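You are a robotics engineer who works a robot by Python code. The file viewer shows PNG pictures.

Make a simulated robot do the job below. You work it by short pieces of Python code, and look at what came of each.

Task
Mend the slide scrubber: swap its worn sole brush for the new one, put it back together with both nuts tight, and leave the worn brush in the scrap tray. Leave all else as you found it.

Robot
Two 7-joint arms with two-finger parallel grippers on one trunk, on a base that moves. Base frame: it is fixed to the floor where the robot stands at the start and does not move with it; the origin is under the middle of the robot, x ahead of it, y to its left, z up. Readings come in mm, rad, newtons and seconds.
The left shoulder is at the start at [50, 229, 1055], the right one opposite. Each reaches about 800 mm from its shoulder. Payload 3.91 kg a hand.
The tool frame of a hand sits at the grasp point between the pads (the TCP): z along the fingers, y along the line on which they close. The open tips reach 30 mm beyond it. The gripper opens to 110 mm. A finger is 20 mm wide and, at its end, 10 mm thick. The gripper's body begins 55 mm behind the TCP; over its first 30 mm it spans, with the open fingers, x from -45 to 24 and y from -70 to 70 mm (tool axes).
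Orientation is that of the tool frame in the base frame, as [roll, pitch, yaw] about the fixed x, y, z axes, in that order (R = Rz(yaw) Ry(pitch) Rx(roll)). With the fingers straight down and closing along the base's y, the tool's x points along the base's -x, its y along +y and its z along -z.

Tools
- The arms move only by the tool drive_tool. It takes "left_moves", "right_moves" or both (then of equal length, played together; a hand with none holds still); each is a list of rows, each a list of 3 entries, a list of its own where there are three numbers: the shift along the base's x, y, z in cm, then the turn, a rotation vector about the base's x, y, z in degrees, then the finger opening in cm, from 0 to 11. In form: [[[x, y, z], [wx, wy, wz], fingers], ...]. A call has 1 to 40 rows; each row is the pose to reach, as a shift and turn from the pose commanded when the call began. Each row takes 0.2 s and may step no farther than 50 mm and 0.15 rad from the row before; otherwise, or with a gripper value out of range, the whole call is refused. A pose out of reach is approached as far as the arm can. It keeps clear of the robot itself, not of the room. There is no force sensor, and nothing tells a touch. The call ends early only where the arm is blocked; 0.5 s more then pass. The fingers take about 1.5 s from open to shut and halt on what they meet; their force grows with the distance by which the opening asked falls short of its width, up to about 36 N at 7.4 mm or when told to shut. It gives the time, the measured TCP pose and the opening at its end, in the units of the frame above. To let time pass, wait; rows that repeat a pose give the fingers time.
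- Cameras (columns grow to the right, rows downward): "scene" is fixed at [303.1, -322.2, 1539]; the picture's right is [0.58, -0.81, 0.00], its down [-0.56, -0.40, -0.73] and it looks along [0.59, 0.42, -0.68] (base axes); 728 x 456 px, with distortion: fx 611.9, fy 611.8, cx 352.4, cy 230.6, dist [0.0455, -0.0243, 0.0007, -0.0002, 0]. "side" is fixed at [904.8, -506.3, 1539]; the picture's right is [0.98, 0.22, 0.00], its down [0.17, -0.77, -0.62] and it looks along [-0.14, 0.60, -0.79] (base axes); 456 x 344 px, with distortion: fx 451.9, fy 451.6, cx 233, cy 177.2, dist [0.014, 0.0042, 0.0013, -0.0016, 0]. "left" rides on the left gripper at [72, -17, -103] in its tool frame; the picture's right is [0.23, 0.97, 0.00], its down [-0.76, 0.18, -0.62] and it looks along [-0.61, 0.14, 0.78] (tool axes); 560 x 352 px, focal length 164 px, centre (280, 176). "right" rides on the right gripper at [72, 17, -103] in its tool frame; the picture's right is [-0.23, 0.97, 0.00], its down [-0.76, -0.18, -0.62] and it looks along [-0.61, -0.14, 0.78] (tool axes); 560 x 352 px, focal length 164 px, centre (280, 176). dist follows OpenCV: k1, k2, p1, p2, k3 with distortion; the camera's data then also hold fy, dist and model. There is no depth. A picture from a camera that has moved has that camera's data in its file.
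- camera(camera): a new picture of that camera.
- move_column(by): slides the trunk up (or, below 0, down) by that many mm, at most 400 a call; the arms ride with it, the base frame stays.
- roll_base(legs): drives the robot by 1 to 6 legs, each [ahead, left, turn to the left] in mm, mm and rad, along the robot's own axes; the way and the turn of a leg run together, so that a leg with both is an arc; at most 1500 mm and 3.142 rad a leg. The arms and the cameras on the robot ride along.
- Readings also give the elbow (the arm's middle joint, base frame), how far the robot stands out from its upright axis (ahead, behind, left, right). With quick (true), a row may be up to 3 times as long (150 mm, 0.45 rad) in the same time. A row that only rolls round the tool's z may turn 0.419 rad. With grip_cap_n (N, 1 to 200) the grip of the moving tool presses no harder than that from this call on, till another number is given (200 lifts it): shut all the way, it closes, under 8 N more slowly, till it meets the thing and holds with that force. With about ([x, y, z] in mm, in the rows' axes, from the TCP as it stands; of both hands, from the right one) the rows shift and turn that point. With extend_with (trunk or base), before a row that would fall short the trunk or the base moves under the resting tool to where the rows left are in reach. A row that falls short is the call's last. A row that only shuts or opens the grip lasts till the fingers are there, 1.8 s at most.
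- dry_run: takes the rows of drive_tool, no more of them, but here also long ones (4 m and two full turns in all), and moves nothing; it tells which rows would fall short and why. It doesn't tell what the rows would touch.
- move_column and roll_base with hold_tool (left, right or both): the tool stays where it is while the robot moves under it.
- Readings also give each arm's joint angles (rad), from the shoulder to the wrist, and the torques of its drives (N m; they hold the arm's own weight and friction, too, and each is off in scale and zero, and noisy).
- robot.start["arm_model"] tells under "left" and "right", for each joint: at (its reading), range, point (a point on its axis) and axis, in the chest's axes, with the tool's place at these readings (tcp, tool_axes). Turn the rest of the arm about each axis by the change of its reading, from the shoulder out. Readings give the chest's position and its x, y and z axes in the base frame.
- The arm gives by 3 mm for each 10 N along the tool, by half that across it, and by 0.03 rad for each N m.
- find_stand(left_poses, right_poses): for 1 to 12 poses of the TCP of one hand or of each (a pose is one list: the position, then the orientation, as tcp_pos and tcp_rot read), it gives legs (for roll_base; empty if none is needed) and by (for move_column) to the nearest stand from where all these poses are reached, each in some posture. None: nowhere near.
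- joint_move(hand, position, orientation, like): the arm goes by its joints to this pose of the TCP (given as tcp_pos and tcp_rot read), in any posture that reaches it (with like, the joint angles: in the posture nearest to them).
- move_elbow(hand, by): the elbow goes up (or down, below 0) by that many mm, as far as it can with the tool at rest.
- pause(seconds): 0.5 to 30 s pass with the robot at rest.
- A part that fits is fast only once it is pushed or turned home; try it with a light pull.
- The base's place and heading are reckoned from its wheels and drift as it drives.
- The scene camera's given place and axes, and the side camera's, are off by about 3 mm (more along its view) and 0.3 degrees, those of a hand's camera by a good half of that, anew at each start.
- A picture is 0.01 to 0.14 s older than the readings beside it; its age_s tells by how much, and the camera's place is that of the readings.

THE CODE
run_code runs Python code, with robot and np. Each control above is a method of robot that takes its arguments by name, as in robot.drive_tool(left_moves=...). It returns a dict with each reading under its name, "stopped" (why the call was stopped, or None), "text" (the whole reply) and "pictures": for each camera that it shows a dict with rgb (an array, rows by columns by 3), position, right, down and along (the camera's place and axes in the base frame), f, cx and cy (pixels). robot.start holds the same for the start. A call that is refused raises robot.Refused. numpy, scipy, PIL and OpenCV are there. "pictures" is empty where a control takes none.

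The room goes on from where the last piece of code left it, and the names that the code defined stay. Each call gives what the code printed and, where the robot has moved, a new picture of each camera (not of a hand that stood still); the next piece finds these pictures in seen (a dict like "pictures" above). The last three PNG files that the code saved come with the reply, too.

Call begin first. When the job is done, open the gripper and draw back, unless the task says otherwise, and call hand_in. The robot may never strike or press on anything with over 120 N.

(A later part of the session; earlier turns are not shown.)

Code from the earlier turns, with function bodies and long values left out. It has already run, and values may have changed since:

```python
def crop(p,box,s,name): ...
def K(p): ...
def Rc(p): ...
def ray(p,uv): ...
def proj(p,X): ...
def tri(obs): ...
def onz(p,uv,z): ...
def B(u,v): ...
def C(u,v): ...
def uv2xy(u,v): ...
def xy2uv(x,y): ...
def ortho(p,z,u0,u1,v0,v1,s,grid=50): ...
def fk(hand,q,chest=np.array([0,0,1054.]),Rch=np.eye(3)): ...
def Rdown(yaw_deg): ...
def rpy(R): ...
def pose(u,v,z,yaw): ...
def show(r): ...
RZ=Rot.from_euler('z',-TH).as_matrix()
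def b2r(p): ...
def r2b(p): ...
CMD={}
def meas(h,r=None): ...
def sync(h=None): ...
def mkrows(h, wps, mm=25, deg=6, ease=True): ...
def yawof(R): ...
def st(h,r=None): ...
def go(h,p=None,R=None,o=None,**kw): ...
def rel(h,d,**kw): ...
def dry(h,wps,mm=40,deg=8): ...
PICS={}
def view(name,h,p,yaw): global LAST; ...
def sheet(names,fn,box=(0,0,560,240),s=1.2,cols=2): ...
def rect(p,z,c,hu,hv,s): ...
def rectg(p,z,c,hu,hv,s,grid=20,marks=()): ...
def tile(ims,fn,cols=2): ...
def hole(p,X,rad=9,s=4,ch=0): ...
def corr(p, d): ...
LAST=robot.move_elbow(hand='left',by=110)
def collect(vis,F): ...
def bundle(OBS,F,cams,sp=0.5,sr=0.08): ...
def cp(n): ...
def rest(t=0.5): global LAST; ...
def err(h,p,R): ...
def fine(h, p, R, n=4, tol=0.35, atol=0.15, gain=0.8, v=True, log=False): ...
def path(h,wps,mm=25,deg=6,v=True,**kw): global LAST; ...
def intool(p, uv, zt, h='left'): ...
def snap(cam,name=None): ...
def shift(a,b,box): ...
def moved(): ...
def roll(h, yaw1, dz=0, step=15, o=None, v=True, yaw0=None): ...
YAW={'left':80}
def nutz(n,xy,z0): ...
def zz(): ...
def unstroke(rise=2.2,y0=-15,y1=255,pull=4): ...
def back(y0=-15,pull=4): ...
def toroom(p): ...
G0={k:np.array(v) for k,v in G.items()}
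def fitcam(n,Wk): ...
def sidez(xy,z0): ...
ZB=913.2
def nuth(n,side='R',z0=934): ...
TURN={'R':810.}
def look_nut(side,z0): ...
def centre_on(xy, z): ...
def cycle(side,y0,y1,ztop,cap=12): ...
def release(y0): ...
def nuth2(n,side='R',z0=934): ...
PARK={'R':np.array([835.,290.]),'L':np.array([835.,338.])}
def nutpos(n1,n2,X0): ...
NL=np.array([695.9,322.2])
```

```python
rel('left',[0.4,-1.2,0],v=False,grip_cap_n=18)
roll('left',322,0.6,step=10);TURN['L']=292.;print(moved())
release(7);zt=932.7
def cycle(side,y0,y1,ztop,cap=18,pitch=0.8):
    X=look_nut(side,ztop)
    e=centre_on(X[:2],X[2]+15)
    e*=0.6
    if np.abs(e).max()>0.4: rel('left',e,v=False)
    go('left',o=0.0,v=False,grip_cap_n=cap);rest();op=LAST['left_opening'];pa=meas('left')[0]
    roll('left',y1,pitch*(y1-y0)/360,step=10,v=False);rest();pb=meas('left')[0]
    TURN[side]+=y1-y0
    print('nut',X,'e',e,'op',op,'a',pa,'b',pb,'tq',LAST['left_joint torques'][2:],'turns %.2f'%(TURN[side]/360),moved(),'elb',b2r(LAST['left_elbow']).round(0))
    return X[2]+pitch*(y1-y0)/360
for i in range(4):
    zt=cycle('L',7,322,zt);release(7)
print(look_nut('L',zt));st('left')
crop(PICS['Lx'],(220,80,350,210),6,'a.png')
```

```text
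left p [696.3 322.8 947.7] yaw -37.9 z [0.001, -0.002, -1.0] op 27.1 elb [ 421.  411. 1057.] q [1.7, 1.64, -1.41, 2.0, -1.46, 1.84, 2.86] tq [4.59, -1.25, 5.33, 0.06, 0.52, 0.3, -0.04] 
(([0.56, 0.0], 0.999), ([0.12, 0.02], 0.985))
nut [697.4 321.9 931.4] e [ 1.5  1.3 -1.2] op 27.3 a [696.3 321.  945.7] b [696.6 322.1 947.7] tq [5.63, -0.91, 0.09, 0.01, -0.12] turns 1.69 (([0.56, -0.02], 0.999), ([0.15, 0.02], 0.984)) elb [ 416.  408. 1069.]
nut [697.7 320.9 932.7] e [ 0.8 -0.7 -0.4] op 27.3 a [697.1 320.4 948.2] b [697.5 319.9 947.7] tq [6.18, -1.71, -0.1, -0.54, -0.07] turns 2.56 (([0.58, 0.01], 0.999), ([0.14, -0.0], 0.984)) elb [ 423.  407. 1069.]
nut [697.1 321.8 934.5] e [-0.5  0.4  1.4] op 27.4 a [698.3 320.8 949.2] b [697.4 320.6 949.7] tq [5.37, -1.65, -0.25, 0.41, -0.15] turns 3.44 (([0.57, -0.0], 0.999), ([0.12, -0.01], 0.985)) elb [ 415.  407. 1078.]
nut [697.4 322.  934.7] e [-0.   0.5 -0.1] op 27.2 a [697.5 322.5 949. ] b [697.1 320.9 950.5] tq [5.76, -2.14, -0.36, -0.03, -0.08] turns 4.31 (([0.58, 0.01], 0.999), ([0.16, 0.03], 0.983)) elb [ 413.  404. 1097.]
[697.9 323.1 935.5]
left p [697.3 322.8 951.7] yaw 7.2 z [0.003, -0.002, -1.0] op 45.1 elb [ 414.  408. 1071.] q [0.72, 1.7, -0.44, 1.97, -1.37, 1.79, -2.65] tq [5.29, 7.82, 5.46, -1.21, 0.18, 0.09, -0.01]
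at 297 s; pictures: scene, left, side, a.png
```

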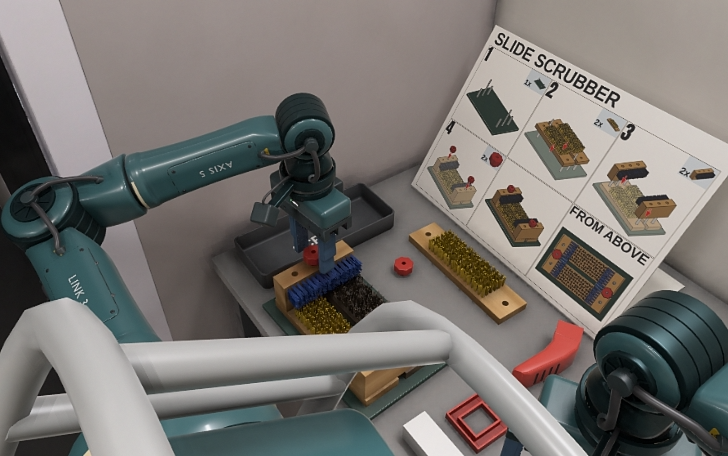

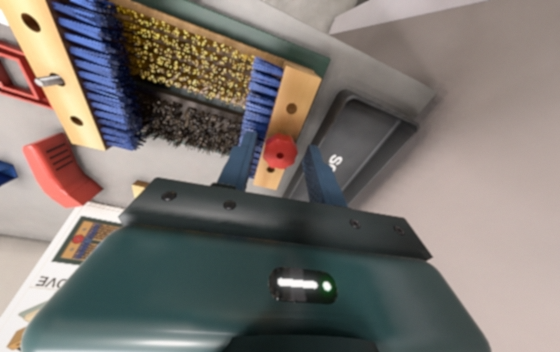

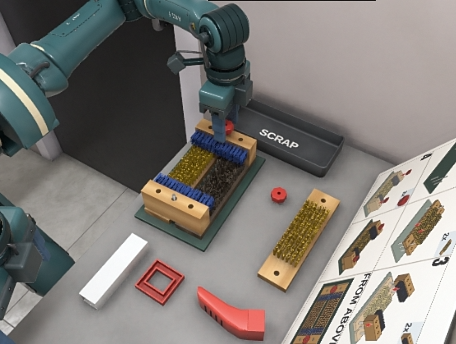

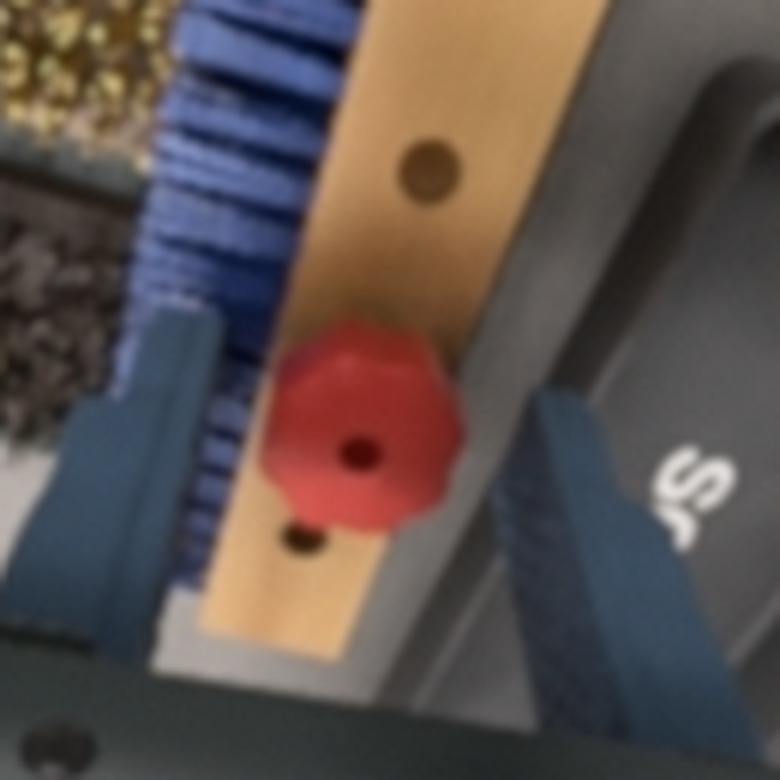

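```python
print(LAST['chest position'],LAST['stands out'])
zt=cycle('L',7,322,935.5);release(7)
X=look_nut('L',936);e=centre_on(X[:2],X[2]+15)*0.6;print(X,e)
if np.abs(e).max()>0.4: rel('left',e,v=False)
go('left',o=0.0,v=False,grip_cap_n=20);rest();st('left');snap('left','La')
roll('left',270,0.6,step=10);TURN['L']+=263;rest();st('left');snap('left','Lb')
roll('left',300,3.5,step=6,v=False);rest();st('left');snap('left','Lc');print(moved())
sheet(['La','Lb','Lc'],'a.png',box=(230,90,340,200),s=4,cols=3)
```

```text
[305.2, -244.0, 1035.1] [382.0, 295.0, 599.0, 341.0]
nut [697.9 323.1 935.6] e [ 0.4  0.2 -0.7] op 27.1 a [697.3 320.8 949.9] b [697.4 320.6 949.8] tq [5.68, -2.69, -0.8, -0.16, -0.05] turns 5.19 (([0.56, -0.0], 0.999), ([0.17, 0.03], 0.983)) elb [ 413.  406. 1096.]
[696.7 321.3 935.2] [-0.4 -0.7  0.2]
left p [696.3 321.1 949.5] yaw 7.2 z [0.004, -0.0, -1.0] op 27.3 elb [ 418.  408. 1071.] q [0.72, 1.7, -0.44, 1.98, -1.37, 1.79, -2.65] tq [5.53, 7.82, 5.19, -1.14, 0.14, 0.01, -0.12] 
left p [697.8 321.6 951.1] yaw -89.9 z [0.002, -0.002, -1.0] op 27.3 elb [ 413.  408. 1082.] q [0.63, 1.73, -0.38, 1.98, -1.35, 1.75, 1.93] tq [4.96, 9.5, 5.97, -1.54, 0.12, -0.07, -0.01] 
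left p [697.8 321.7 951. ] yaw -89.9 z [0.002, -0.002, -1.0] op 27.3 elb [ 413.  408. 1082.] q [0.63, 1.73, -0.38, 1.98, -1.35, 1.75, 1.93] tq [5.25, 8.49, 5.83, -1.47, 0.12, 0.03, -0.08] 
left p [696.8 321.8 953.5] yaw -59.9 z [-0.003, -0.004, -1.0] op 27.3 elb [ 414.  408. 1086.] q [0.59, 1.73, -0.34, 1.97, -1.34, 1.76, 2.45] tq [6.16, 8.8, 6.43, -2.12, -0.31, -0.14, -0.06] 
(([0.57, -0.01], 0.999), ([0.16, 0.07], 0.985))
at 324 s; pictures: scene, left, side, a.png
```

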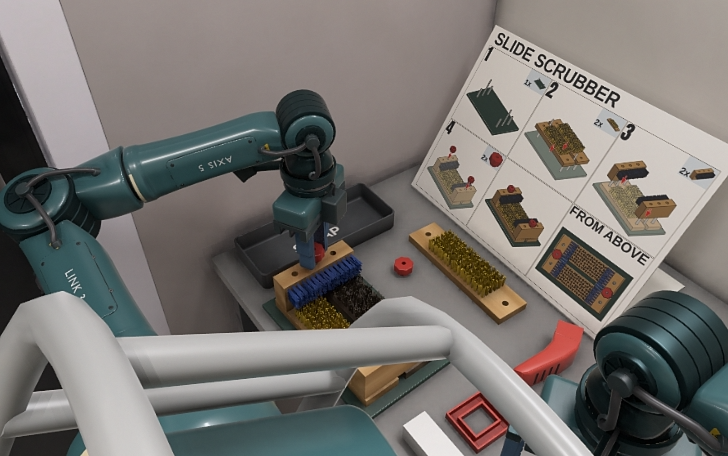

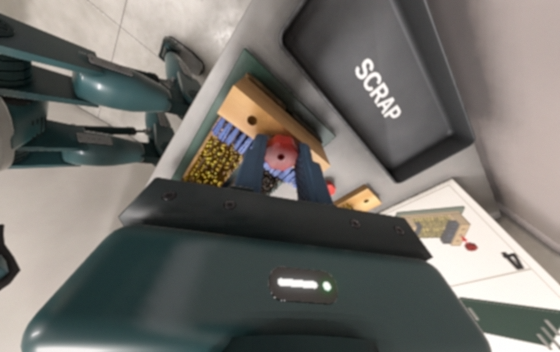

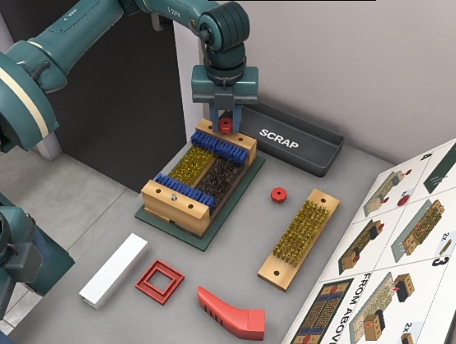

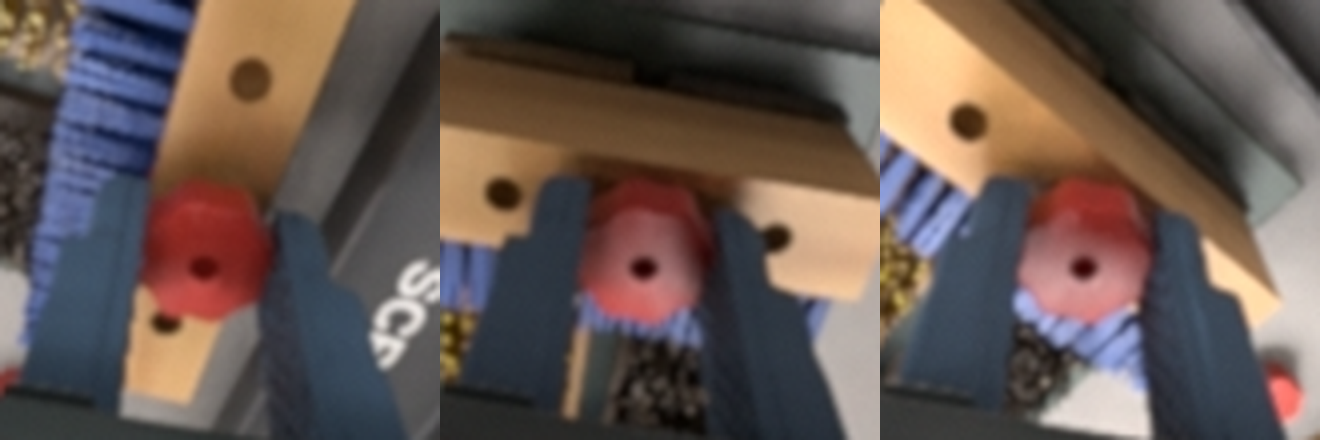

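```python
roll('left',320,4,step=4,v=False);rest();st('left');print(moved())
rel('left',[0,0,8],mm=1.5,v=False);rest();st('left');print(moved());snap('left','La')
rel('left',[0,0,35],mm=8,v=False);rest();snap('left','Lb');print(moved())
sheet(['La','Lb'],'a.png',box=(230,90,340,200),s=5,cols=2)
```

```text
left p [698.  320.7 958.6] yaw -40.0 z [-0.002, -0.001, -1.0] op 27.3 elb [ 412.  401. 1112.] q [0.43, 1.83, -0.23, 1.96, -1.27, 1.68, 2.77] tq [5.42, 9.88, 5.93, -1.88, 0.18, 0.02, -0.12] 
(([0.57, 0.01], 0.999), ([0.17, 0.02], 0.984))
left p [698.6 321.2 966.9] yaw -40.0 z [-0.002, -0.001, -1.0] op 27.3 elb [ 408.  395. 1128.] q [0.37, 1.89, -0.18, 1.95, -1.22, 1.64, 2.76] tq [5.48, 9.51, 5.34, -2.5, 0.13, 0.05, -0.1] 
(([0.56, 0.0], 0.999), ([0.16, 0.01], 0.985))
(([0.58, -0.02], 0.999), ([0.17, -0.0], 0.988))
at 330 s; pictures: scene, left, side, a.png
```

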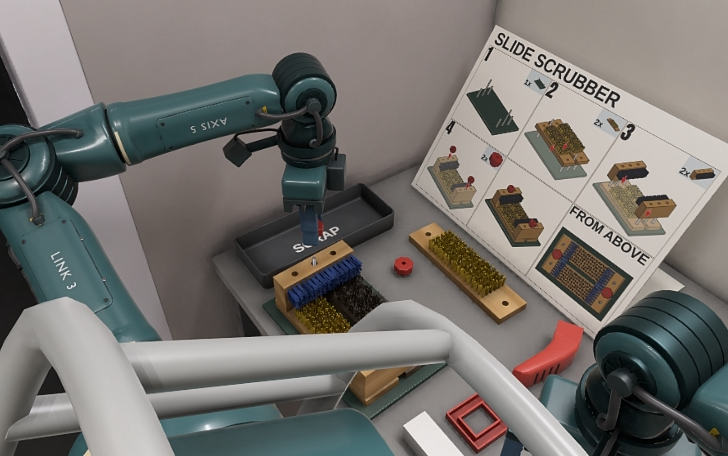

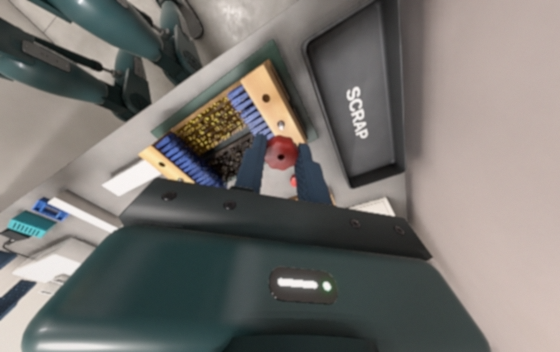

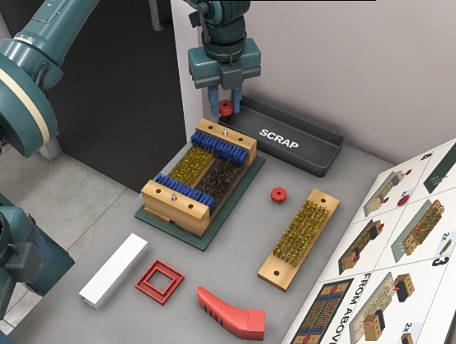

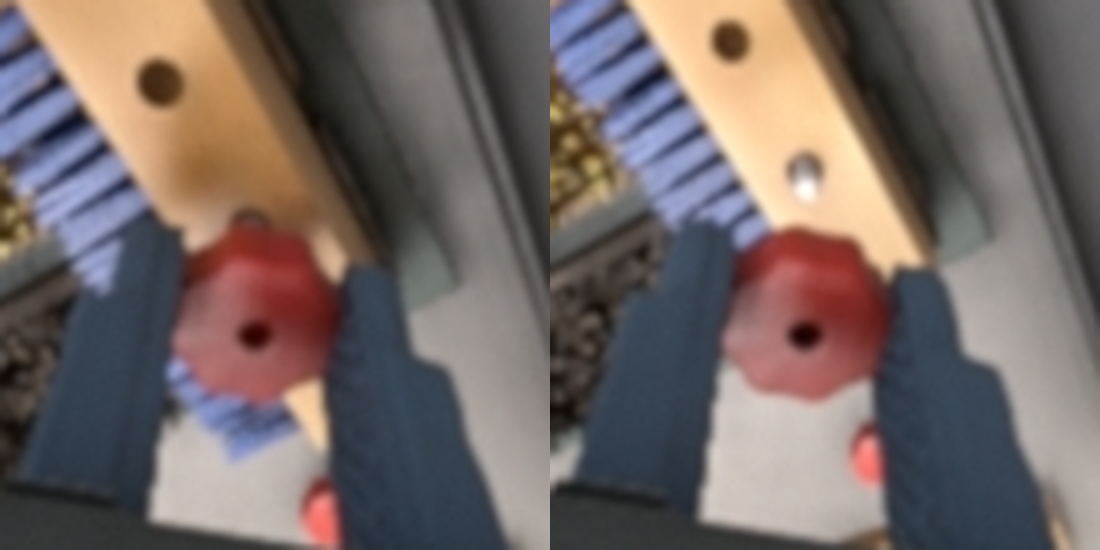

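```python
NUTREF=hole(cp('Lb'),nutz('Lb',meas('left')[0][:2],meas('left')[0][2]-15),rad=7)[0];print(NUTREF,intool(cp('Lb'),NUTREF,14.5))
roll('left',90,0,step=15)
dry('left',[([835,338,1000],Rdown(90),None),([835,338,880],None,None),([835,338,1000],None,None),([705,160,1000],None,None),([705,160,920],Rdown(0),None),([770,-60,1000],None,None)])
```

```text
[280.7 156.5] [ 1.4  1.  14.5]
left p [ 697.4  320.5 1001.8] yaw 90.2 z [-0.001, 0.001, -1.0] op 27.3 elb [ 412.  398. 1131.] q [0.32, 1.87, -0.03, 1.9, -1.19, 1.76, -1.25] tq [5.64, 9.36, 5.54, -1.79, 0.08, 0.06, -0.2] 
left hand would fall short: row 35 (row 35: joint 1, 2 at its end (1 is at the shoulder); short by 29.0 mm and 0.0 rad; another posture of the arm reaches the last pose; with extend_with the robot looks for a place from which the rows are in reach)
at 334 s; pictures: scene, left, side
```

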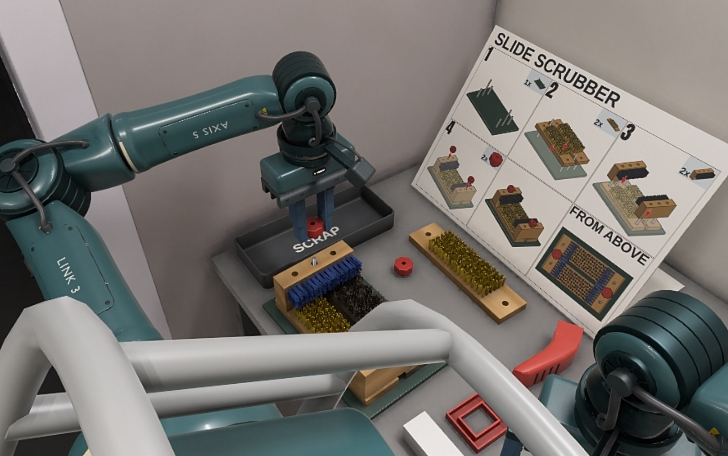

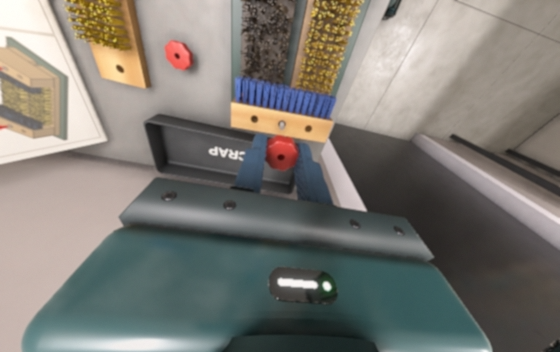

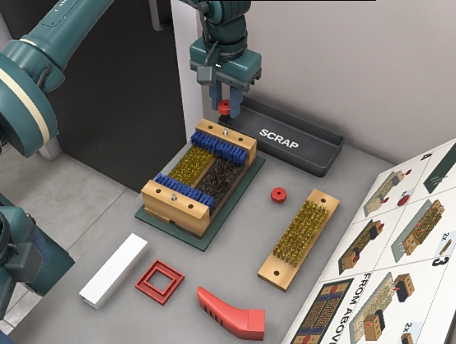

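```python
go('left',[700,315,985],Rdown(90))
LAST=robot.move_column(by=80,hold_tool='both');st('left');st('right');print(LAST['chest position'])
LAST=robot.move_elbow(hand='left',by=-110);st('left');print(LAST['chest position'])
```

```text
left p [700.2 315.5 987.6] yaw 90.0 z [-0.0, -0.0, -1.0] op 27.3 elb [ 415.  397. 1123.] q [0.32, 1.85, -0.06, 1.94, -1.22, 1.72, -1.22] tq [5.93, 9.55, 5.19, -2.0, 0.13, -0.06, -0.09] 
left p [698.  313.9 986.3] yaw 90.0 z [-0.0, -0.0, -1.0] op 27.3 elb [ 411.  401. 1188.] q [0.42, 1.83, -0.37, 2.03, -1.34, 1.52, -1.21] tq [5.75, 9.4, 6.06, -2.14, 0.28, 0.15, -0.06] 
right p [ 690.  -122.9 1028. ] yaw 29.8 z [0.002, 0.002, -1.0] op 109.9 elb [ 696. -423. 1238.] q [1.98, 0.27, -1.61, 1.95, -1.18, 1.49, -2.01] tq [15.06, 2.1, 5.68, -2.04, -0.01, 0.11, -0.06] 
[304.3, -244.1, 1113.7]
left p [697.8 314.  986.1] yaw 90.0 z [-0.0, -0.002, -1.0] op 27.3 elb [ 429.  409. 1089.] q [2.54, 1.66, -2.25, 2.02, -1.52, 1.85, -1.16] tq [5.0, -9.19, 5.59, -0.98, 0.22, 0.09, -0.03] 
[305.3, -242.9, 1109.6]
at 340 s; pictures: scene, left, side
```

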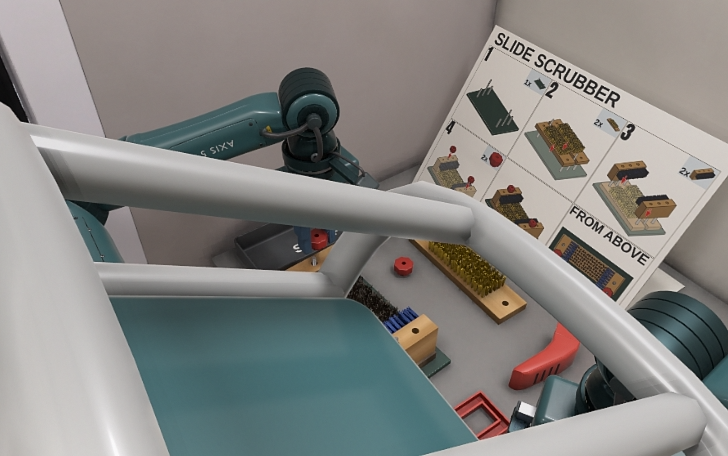

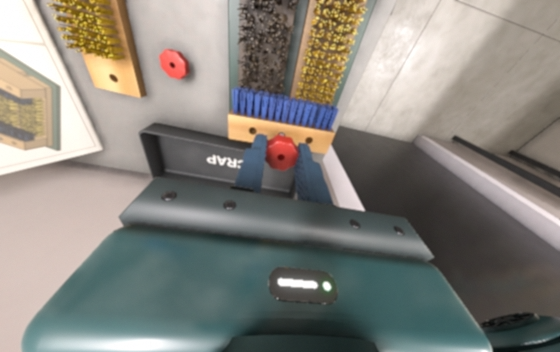

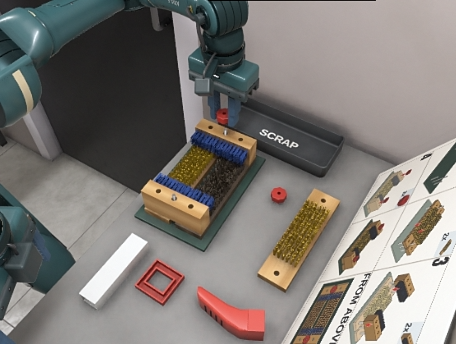

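```python
go('left',[*PARK['L'],985],Rdown(90),mm=15)
go('left',[*PARK['L'],884],mm=15,v=False);fine('left',[*PARK['L'],884],Rdown(90),n=2,tol=0.7,atol=0.35,gain=0.6)
for z in (877,875,873.5,872.5):
    go('left',[*PARK['L'],z],mm=2,v=False);rest();st('left')
```

```text
left p [833.7 338.7 985.9] yaw 90.0 z [-0.0, -0.0, -1.0] op 27.3 elb [ 538.  382. 1167.] q [2.12, 1.2, -2.1, 1.45, -1.38, 1.59, -1.36] tq [11.05, -4.86, 5.96, -1.22, 0.04, -0.03, -0.02] 
left p [835.1 339.4 883.7] yaw 90.0 z [-0.0, -0.0, -1.0] op 27.3 elb [ 545.  383. 1144.] q [1.9, 1.21, -2.13, 1.47, -1.43, 1.34, -1.35] tq [10.57, -3.58, 5.75, -1.21, 0.15, 0.02, -0.02] 
left p [834.7 338.9 876.8] yaw 90.0 z [-0.0, -0.0, -1.0] op 27.3 elb [ 547.  385. 1137.] q [1.89, 1.21, -2.13, 1.46, -1.43, 1.32, -1.35] tq [11.05, -2.54, 5.73, -1.34, 0.13, 0.06, -0.08] 
left p [834.2 338.3 875.3] yaw 90.0 z [-0.0, -0.0, -1.0] op 27.3 elb [ 544.  380. 1138.] q [1.88, 1.21, -2.13, 1.46, -1.43, 1.32, -1.35] tq [10.71, -3.05, 6.19, -1.28, 0.14, 0.01, -0.01] 
left p [835.1 338.6 874.9] yaw 90.0 z [-0.0, -0.0, -1.0] op 27.3 elb [ 544.  380. 1138.] q [1.88, 1.21, -2.13, 1.46, -1.43, 1.31, -1.35] tq [10.93, -3.2, 5.86, -1.23, 0.11, -0.01, -0.08] 
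left p [835.4 338.3 872.6] yaw 90.0 z [-0.0, -0.0, -1.0] op 27.3 elb [ 546.  383. 1135.] q [1.87, 1.2, -2.13, 1.46, -1.43, 1.31, -1.35] tq [10.61, -2.83, 5.78, -1.29, 0.21, 0.04, -0.03]
at 352 s; pictures: scene, left, side
```

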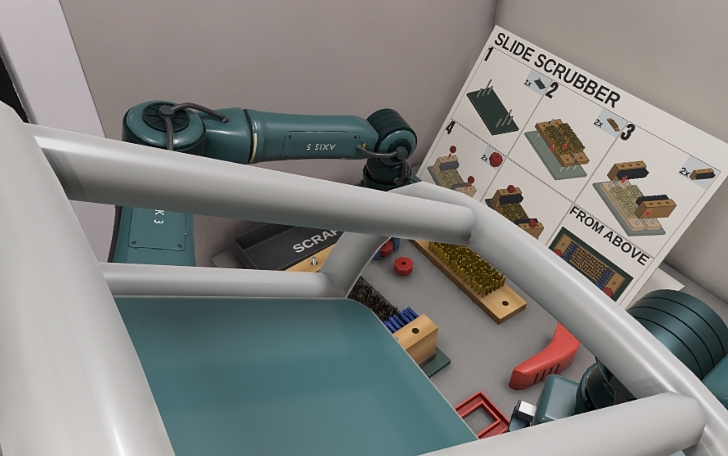

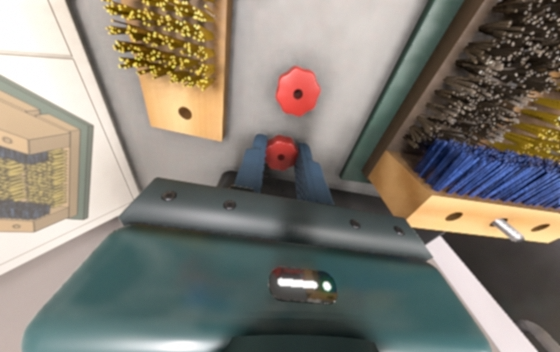

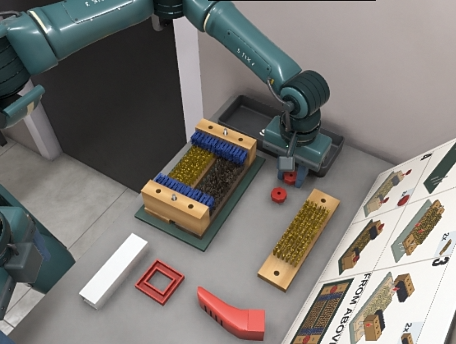

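```python
def tq(h='left',n=1):
    T=[np.array(LAST[h+'_joint torques'])]
    for i in range(n-1): rest();T.append(np.array(LAST[h+'_joint torques']))
    return np.mean(T,0)
def Jlin(h='left'):
    ch=np.array(LAST['chest position']);Rch=np.array(LAST['chest axes']).T
    tcp,Rt,P_,A_=fk(h,LAST[h+'_joint angles'],ch,Rch)
    Jv=np.array([np.cross(A_[i],tcp-P_[i])/1000 for i in range(7)])@RZ
    return Jv,A_@RZ
SIG=np.array([.45,.45,.3,.3,.1,.08,.06])
def force(dT,h='left'):
    # force on the hand (room frame) from a change of the drive torques, taken to act at the finger tips
    Jv,Jw=Jlin(h);r=meas(h)[1][:,2]*0.03
    Jt=Jv+np.cross(Jw,r)
    return np.linalg.lstsq(Jt/SIG[:,None],-dT/SIG,rcond=None)[0]
def down(zs,h='left',fmax=4.5,T0=None,n=2):
    T0=tq(h,3) if T0 is None else T0
    for z in zs:
        p=CMD[h][0].copy();p[2]=z;go(h,p,mm=2.5,v=False);rest()
        f=force(tq(h,n)-T0,h);pm=meas(h)[0]
        print('cmd %.1f'%z,pm,'F',f.round(1))
        if f[2]>fmax: return False
    return True
down([871.5,870.5,869.5,868.5])
```

```text
cmd 871.5 [835.4 338.3 872.4] F [-0.1 -0.1  1. ]
cmd 870.5 [835.  337.7 873.1] F [0.2 1.1 4.9]
at 356 s; pictures: scene, side
```

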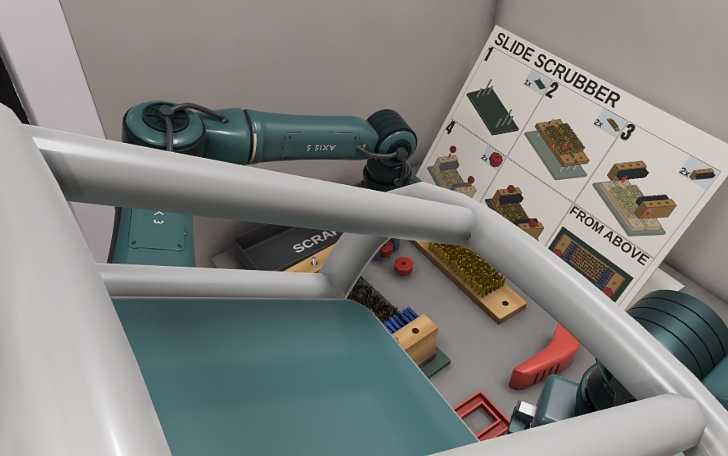

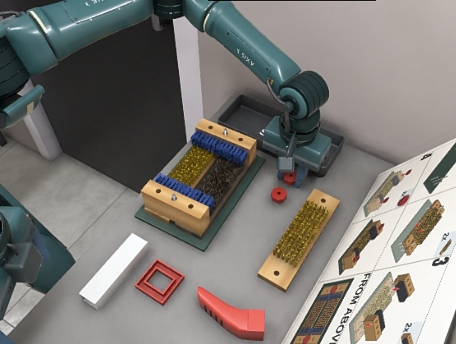

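```python
go('left',[*PARK['L'],872.5],v=False);go('left',o=4.5,v=False);rel('left',[0,0,50],mm=10,v=False);rest();snap('left','La')
PARK['L']=hole(cp('La'),[835,338,858.3],rad=7)[1];print(PARK['L'],hole(cp('La'),[835,289,858.3],rad=7)[1])
go('left',[835,338,1000],mm=20,v=False)
SY=2.7
go('left',[706.3,146,1000],Rdown(SY),10.0);YAW['left']=SY
go('left',[706.3,146,975],v=False);rest();snap('left','Lb')
a=hole(cp('Lb'),[673.5,144.5,ZB])[1];b=hole(cp('Lb'),[739,147.5,ZB])[1];print(a,b,(a+b)/2,np.degrees(np.arctan2((b-a)[1],(b-a)[0])))
tile([rectg(cp('Lb'),ZB,(706,155),75,50,6,grid=10)],'a.png',1)
```

```text
[836.2 338.5] [836.9 289.2]
left p [ 705.5  145.3 1001.9] yaw 2.6 z [0.003, -0.004, -1.0] op 100.3 elb [ 527.  385. 1165.] q [2.13, 1.25, -1.89, 2.25, -1.3, 1.62, -2.1] tq [6.99, -3.57, 4.99, -2.04, 0.29, -0.04, -0.14] 
[674.1 143.7] [739.5 146.9] [706.8 145.3] 2.884532966236319
at 365 s; pictures: scene, left, side, a.png
```

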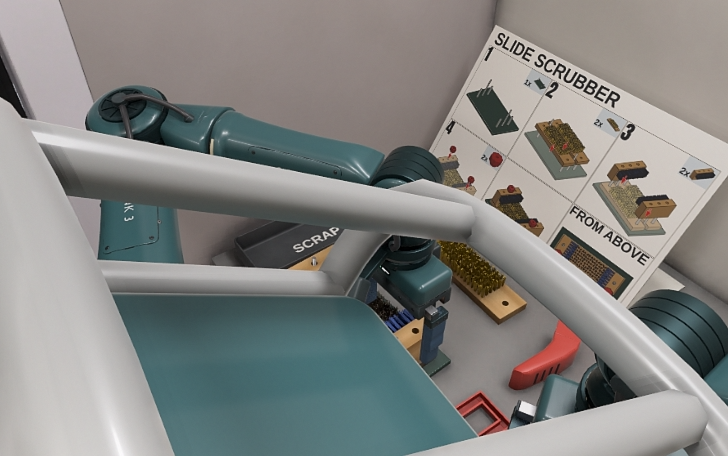

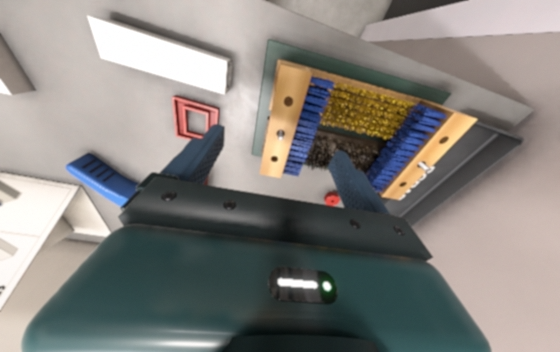

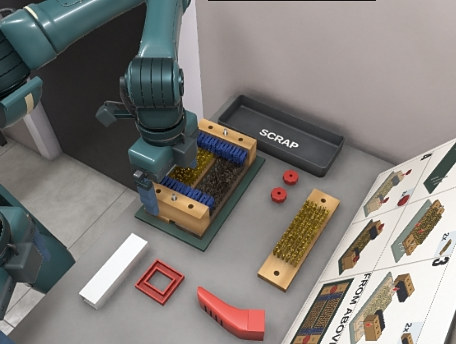

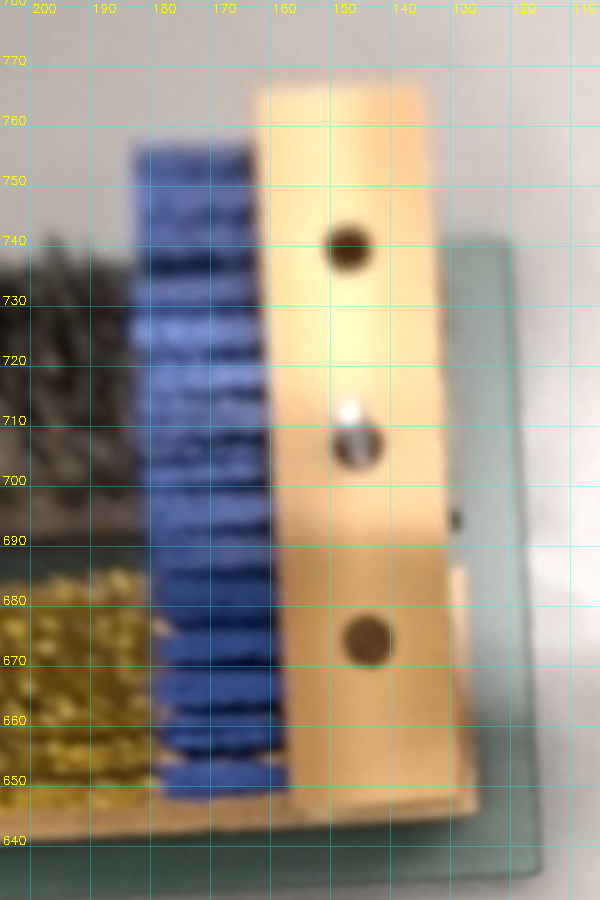

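```python
go('right',[640,-330,1080],Rdown(30))
go('left',[706.6,145.5,921],mm=10,v=False);fine('left',[706.6,145.5,921],Rdown(SY),n=2,tol=0.7,atol=0.35,gain=0.6)
T0=tq(n=3)
go('left',o=8.2,v=False,grip_cap_n=3);rest();print(LAST['left_opening'])
for o in (7.6,7.2,6.8,6.2):
    go('left',o=o,v=False,grip_cap_n=3);rest();print(o,LAST['left_opening'],meas('left')[0],force(tq(n=2)-T0))
    if LAST['left_opening']>o*10+2.5: break
snap('left','La');crop(PICS['La'],(190,60,400,220),5,'a.png');print(moved())
```

```text
right p [ 637.  -331.7 1077.5] yaw 29.8 z [0.004, 0.005, -1.0] op 109.9 elb [ 564. -617. 1200.] q [2.1, 1.04, -1.47, 2.35, -0.98, 1.75, -2.29] tq [9.7, -2.76, 4.23, -2.65, -0.09, 0.11, -0.02] 
left p [705.4 144.8 921. ] yaw 2.9 z [-0.001, 0.007, -1.0] op 100.3 elb [ 533.  386. 1149.] q [1.98, 1.24, -2.02, 2.29, -1.51, 1.45, -2.07] tq [8.4, -2.13, 5.58, -1.04, 0.14, 0.05, -0.1] 
86.3
7.6 76.6 [705.5 144.9 921. ] [0.2 0.1 0.7]
7.2 71.6 [705.3 146.2 921.8] [-0.2  2.5  1.1]
6.8 68.2 [706.1 146.3 920.9] [-0.8  5.6  1.7]
6.2 68.2 [706.3 146.2 921. ] [-0.6  5.9  2.9]
(([0.35, 0.0], 0.955), ([0.18, 0.01], 0.988))
at 388 s; pictures: scene, right, left, side, a.png
```

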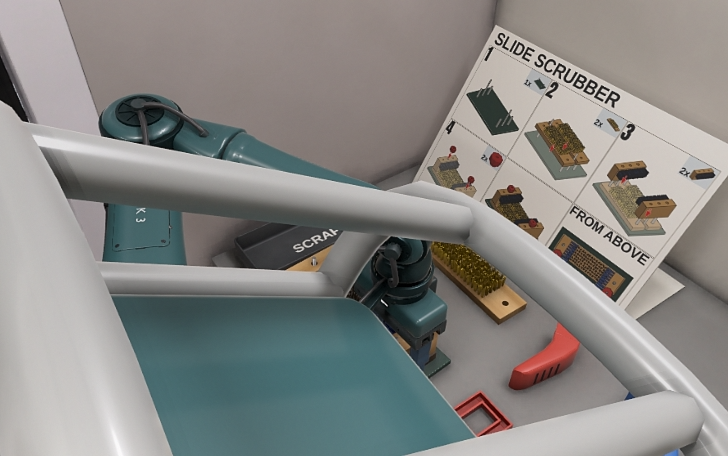

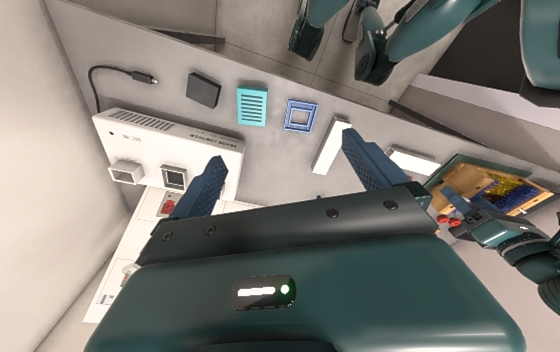

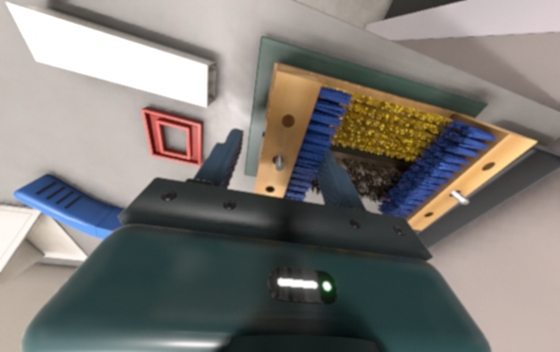

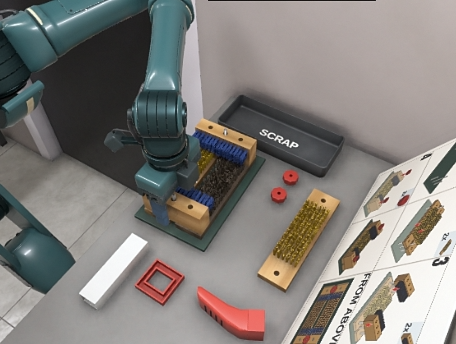

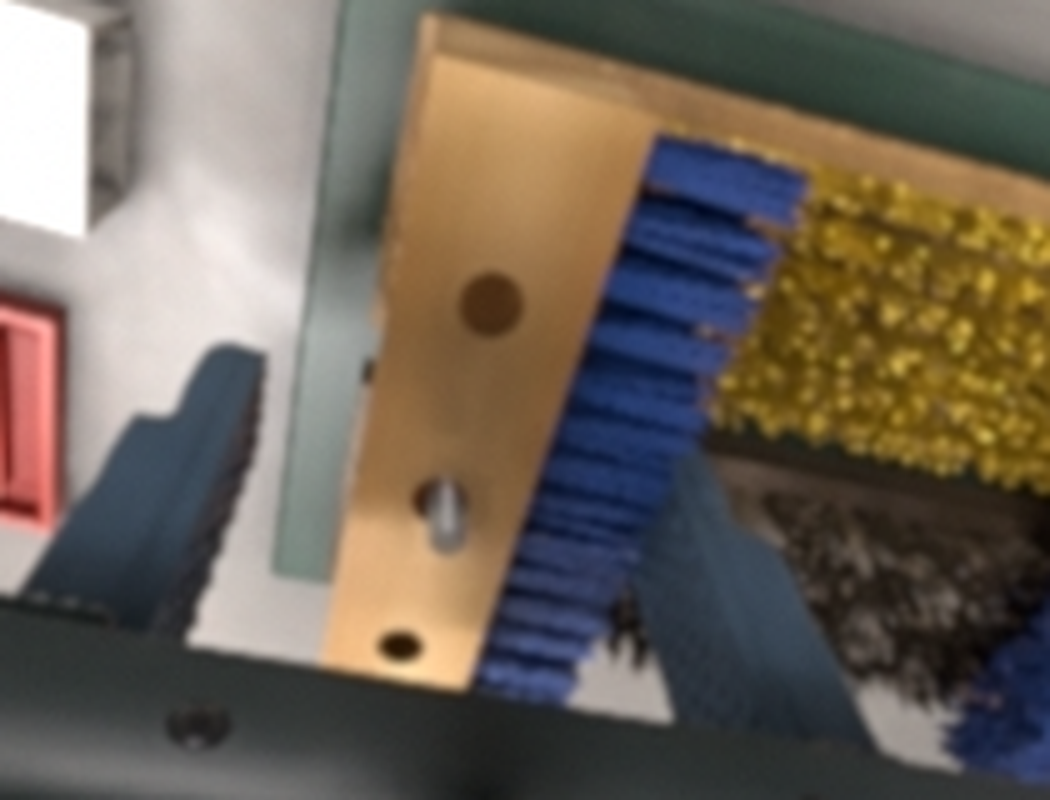

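```python
go('left',o=8.0,v=False,grip_cap_n=200)
go('right',[720,-280,1080],Rdown(30))
def ax(yaw): 
    a=np.radians(yaw);return np.array([np.cos(a),np.sin(a)]),np.array([-np.sin(a),np.cos(a)])
eu,ev=ax(SY)
c=np.array([706.5,145.3])+11*ev
go('left',[*c,921],mm=4,v=False);fine('left',[*c,921],Rdown(SY),n=2,tol=0.7,atol=0.35,gain=0.6)
T0=tq(n=3)
go('left',o=5.6,v=False,grip_cap_n=200);go('left',o=0,v=False,grip_cap_n=6);rest();st('left');print(force(tq(n=2)-T0))
go('left',o=0,v=False,grip_cap_n=200);rest(1);st('left');print(force(tq(n=2)-T0))
snap('left','BR0');crop(PICS['BR0'],(190,60,400,220),5,'a.png');print(moved())
```

```text
right p [ 721.6 -282.4 1078.8] yaw 29.8 z [-0.001, 0.002, -1.0] op 109.9 elb [ 626. -565. 1212.] q [2.03, 0.77, -1.54, 2.04, -1.11, 1.72, -2.36] tq [13.44, -1.13, 5.39, -1.83, -0.18, -0.01, 0.03] 
left p [708.  156.5 921.3] yaw 2.9 z [0.001, 0.005, -1.0] op 80.5 elb [ 524.  391. 1141.] q [1.98, 1.28, -2.02, 2.28, -1.52, 1.46, -2.12] tq [7.62, -2.5, 4.71, -0.49, 0.19, -0.01, -0.05] 
left p [708.  156.6 921.3] yaw 2.9 z [0.001, 0.005, -1.0] op 50.6 elb [ 524.  391. 1141.] q [1.98, 1.28, -2.02, 2.28, -1.52, 1.46, -2.12] tq [7.66, -3.17, 5.12, -0.51, 0.12, 0.08, -0.1] 
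[ 0.1 -0.2 -1.3]
left p [708.  156.6 921.3] yaw 2.9 z [0.001, 0.005, -1.0] op 50.1 elb [ 524.  391. 1141.] q [1.98, 1.28, -2.02, 2.28, -1.52, 1.46, -2.12] tq [8.04, -2.62, 4.91, -0.56, 0.23, 0.12, -0.06] 
[ 0.3 -0.2 -1.7]
(([0.52, -0.06], 0.993), ([0.17, 0.01], 0.987))
at 401 s; pictures: scene, right, left, side, a.png
```

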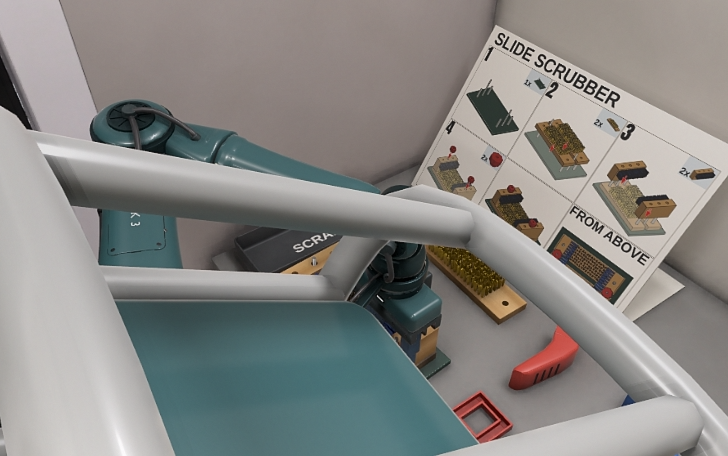

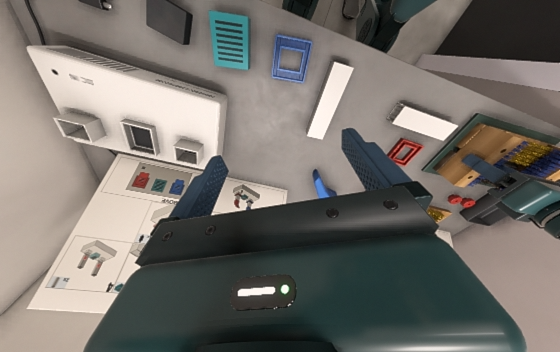

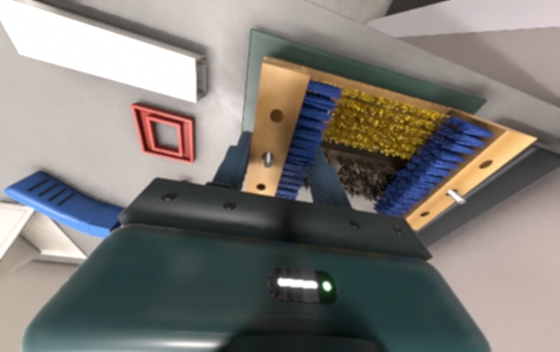

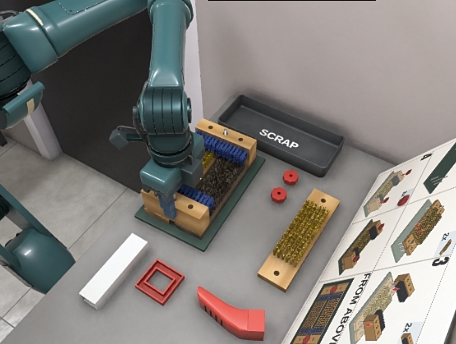

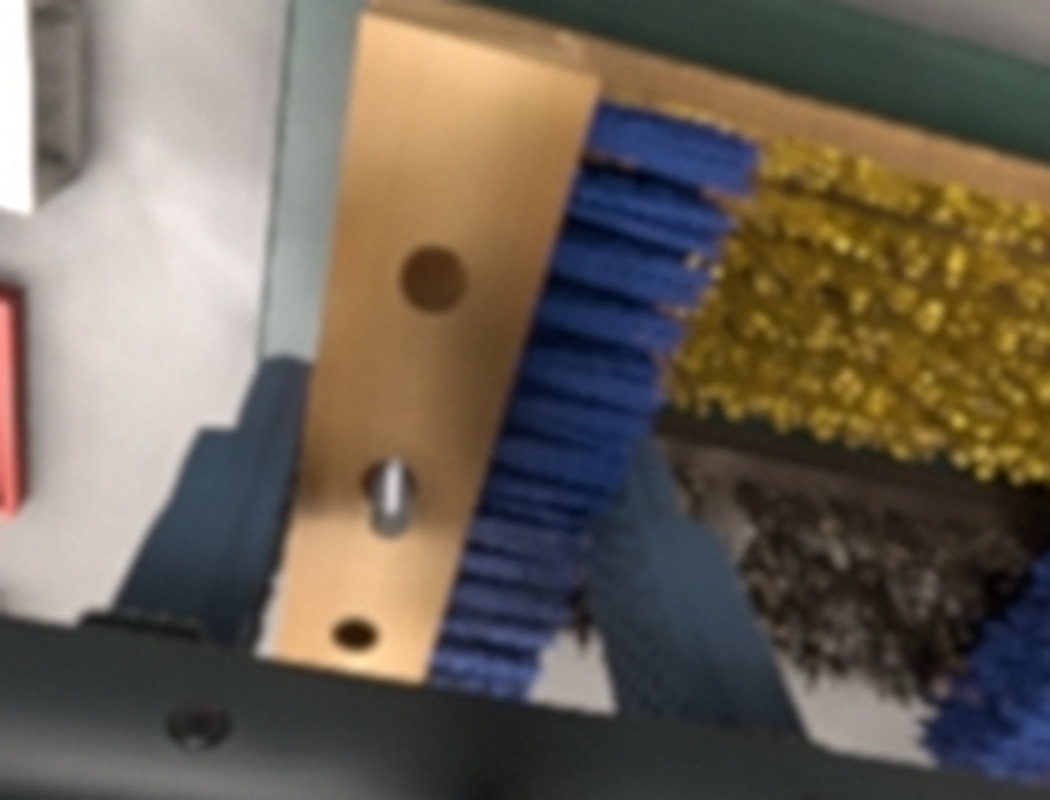

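```python
REC={'R':[]}
def lift(steps,key,fmax=9):
    T0=tq(n=2)
    for dz in steps:
        rel('left',[0,0,dz],mm=3,v=False);rest()
        f=force(tq(n=1)-T0);pm,Rm=meas('left');nm='%s_%d'%(key,round(pm[2]));snap('left',nm)
        REC.setdefault(key,[]).append((nm,pm,Rm))
        print(pm,'yaw %.2f'%yawof(Rm),np.round(Rm[:2,2],3).tolist(),'op',LAST['left_opening'],'F',f.round(1),moved())
        if f[2]<-fmax: return False
    return True
lift([4,8,12,15,15,10,8,8],'R')
crop(snap('side'),(120,120,240,250),8,'a.png')
crop(PICS[REC['R'][-1][0]],(190,40,400,220),5,'b.png')
```

```text
[708.3 155.9 924.3] yaw 2.88 [0.003, 0.01] op 50.1 F [-1.1  2.3 -0.7] (([0.44, -0.2], 0.928), ([0.17, 0.01], 0.987))
[707.1 156.5 933.3] yaw 2.88 [0.003, 0.007] op 50.1 F [-0.6 -0.1  0.2] (([0.33, -0.31], 0.913), ([0.18, 0.02], 0.987))
[707.7 156.4 946.3] yaw 2.88 [0.003, 0.007] op 50.1 F [-0.2  0.1 -0.5] (([0.37, 0.03], 0.912), ([0.17, 0.03], 0.987))
[708.3 156.5 960.4] yaw 2.88 [0.003, 0.007] op 50.1 F [-0.3 -0.1  0. ] (([0.43, 0.06], 0.918), ([0.19, -0.02], 0.989))
[707.  155.2 974.2] yaw 2.88 [0.003, 0.007] op 50.1 F [-0.6 -0.1 -1.5] (([0.43, 0.11], 0.922), ([0.16, -0.01], 0.988))
[707.6 155.  984.6] yaw 2.88 [0.003, 0.007] op 50.1 F [-0.8 -0.5  0. ] (([0.44, 0.11], 0.919), ([0.17, -0.0], 0.988))
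[707.9 155.6 993.4] yaw 2.88 [0.003, 0.007] op 50.1 F [-0.4 -0.5 -0.6] (([0.41, 0.15], 0.915), ([0.17, -0.02], 0.99))
[708.  156.5 999.2] yaw 2.88 [0.003, 0.007] op 50.1 F [-0.6 -0.3 -1.8] (([0.42, 0.19], 0.915), ([0.2, 0.01], 0.99))
at 415 s; pictures: scene, left, side, a.png, b.png
```

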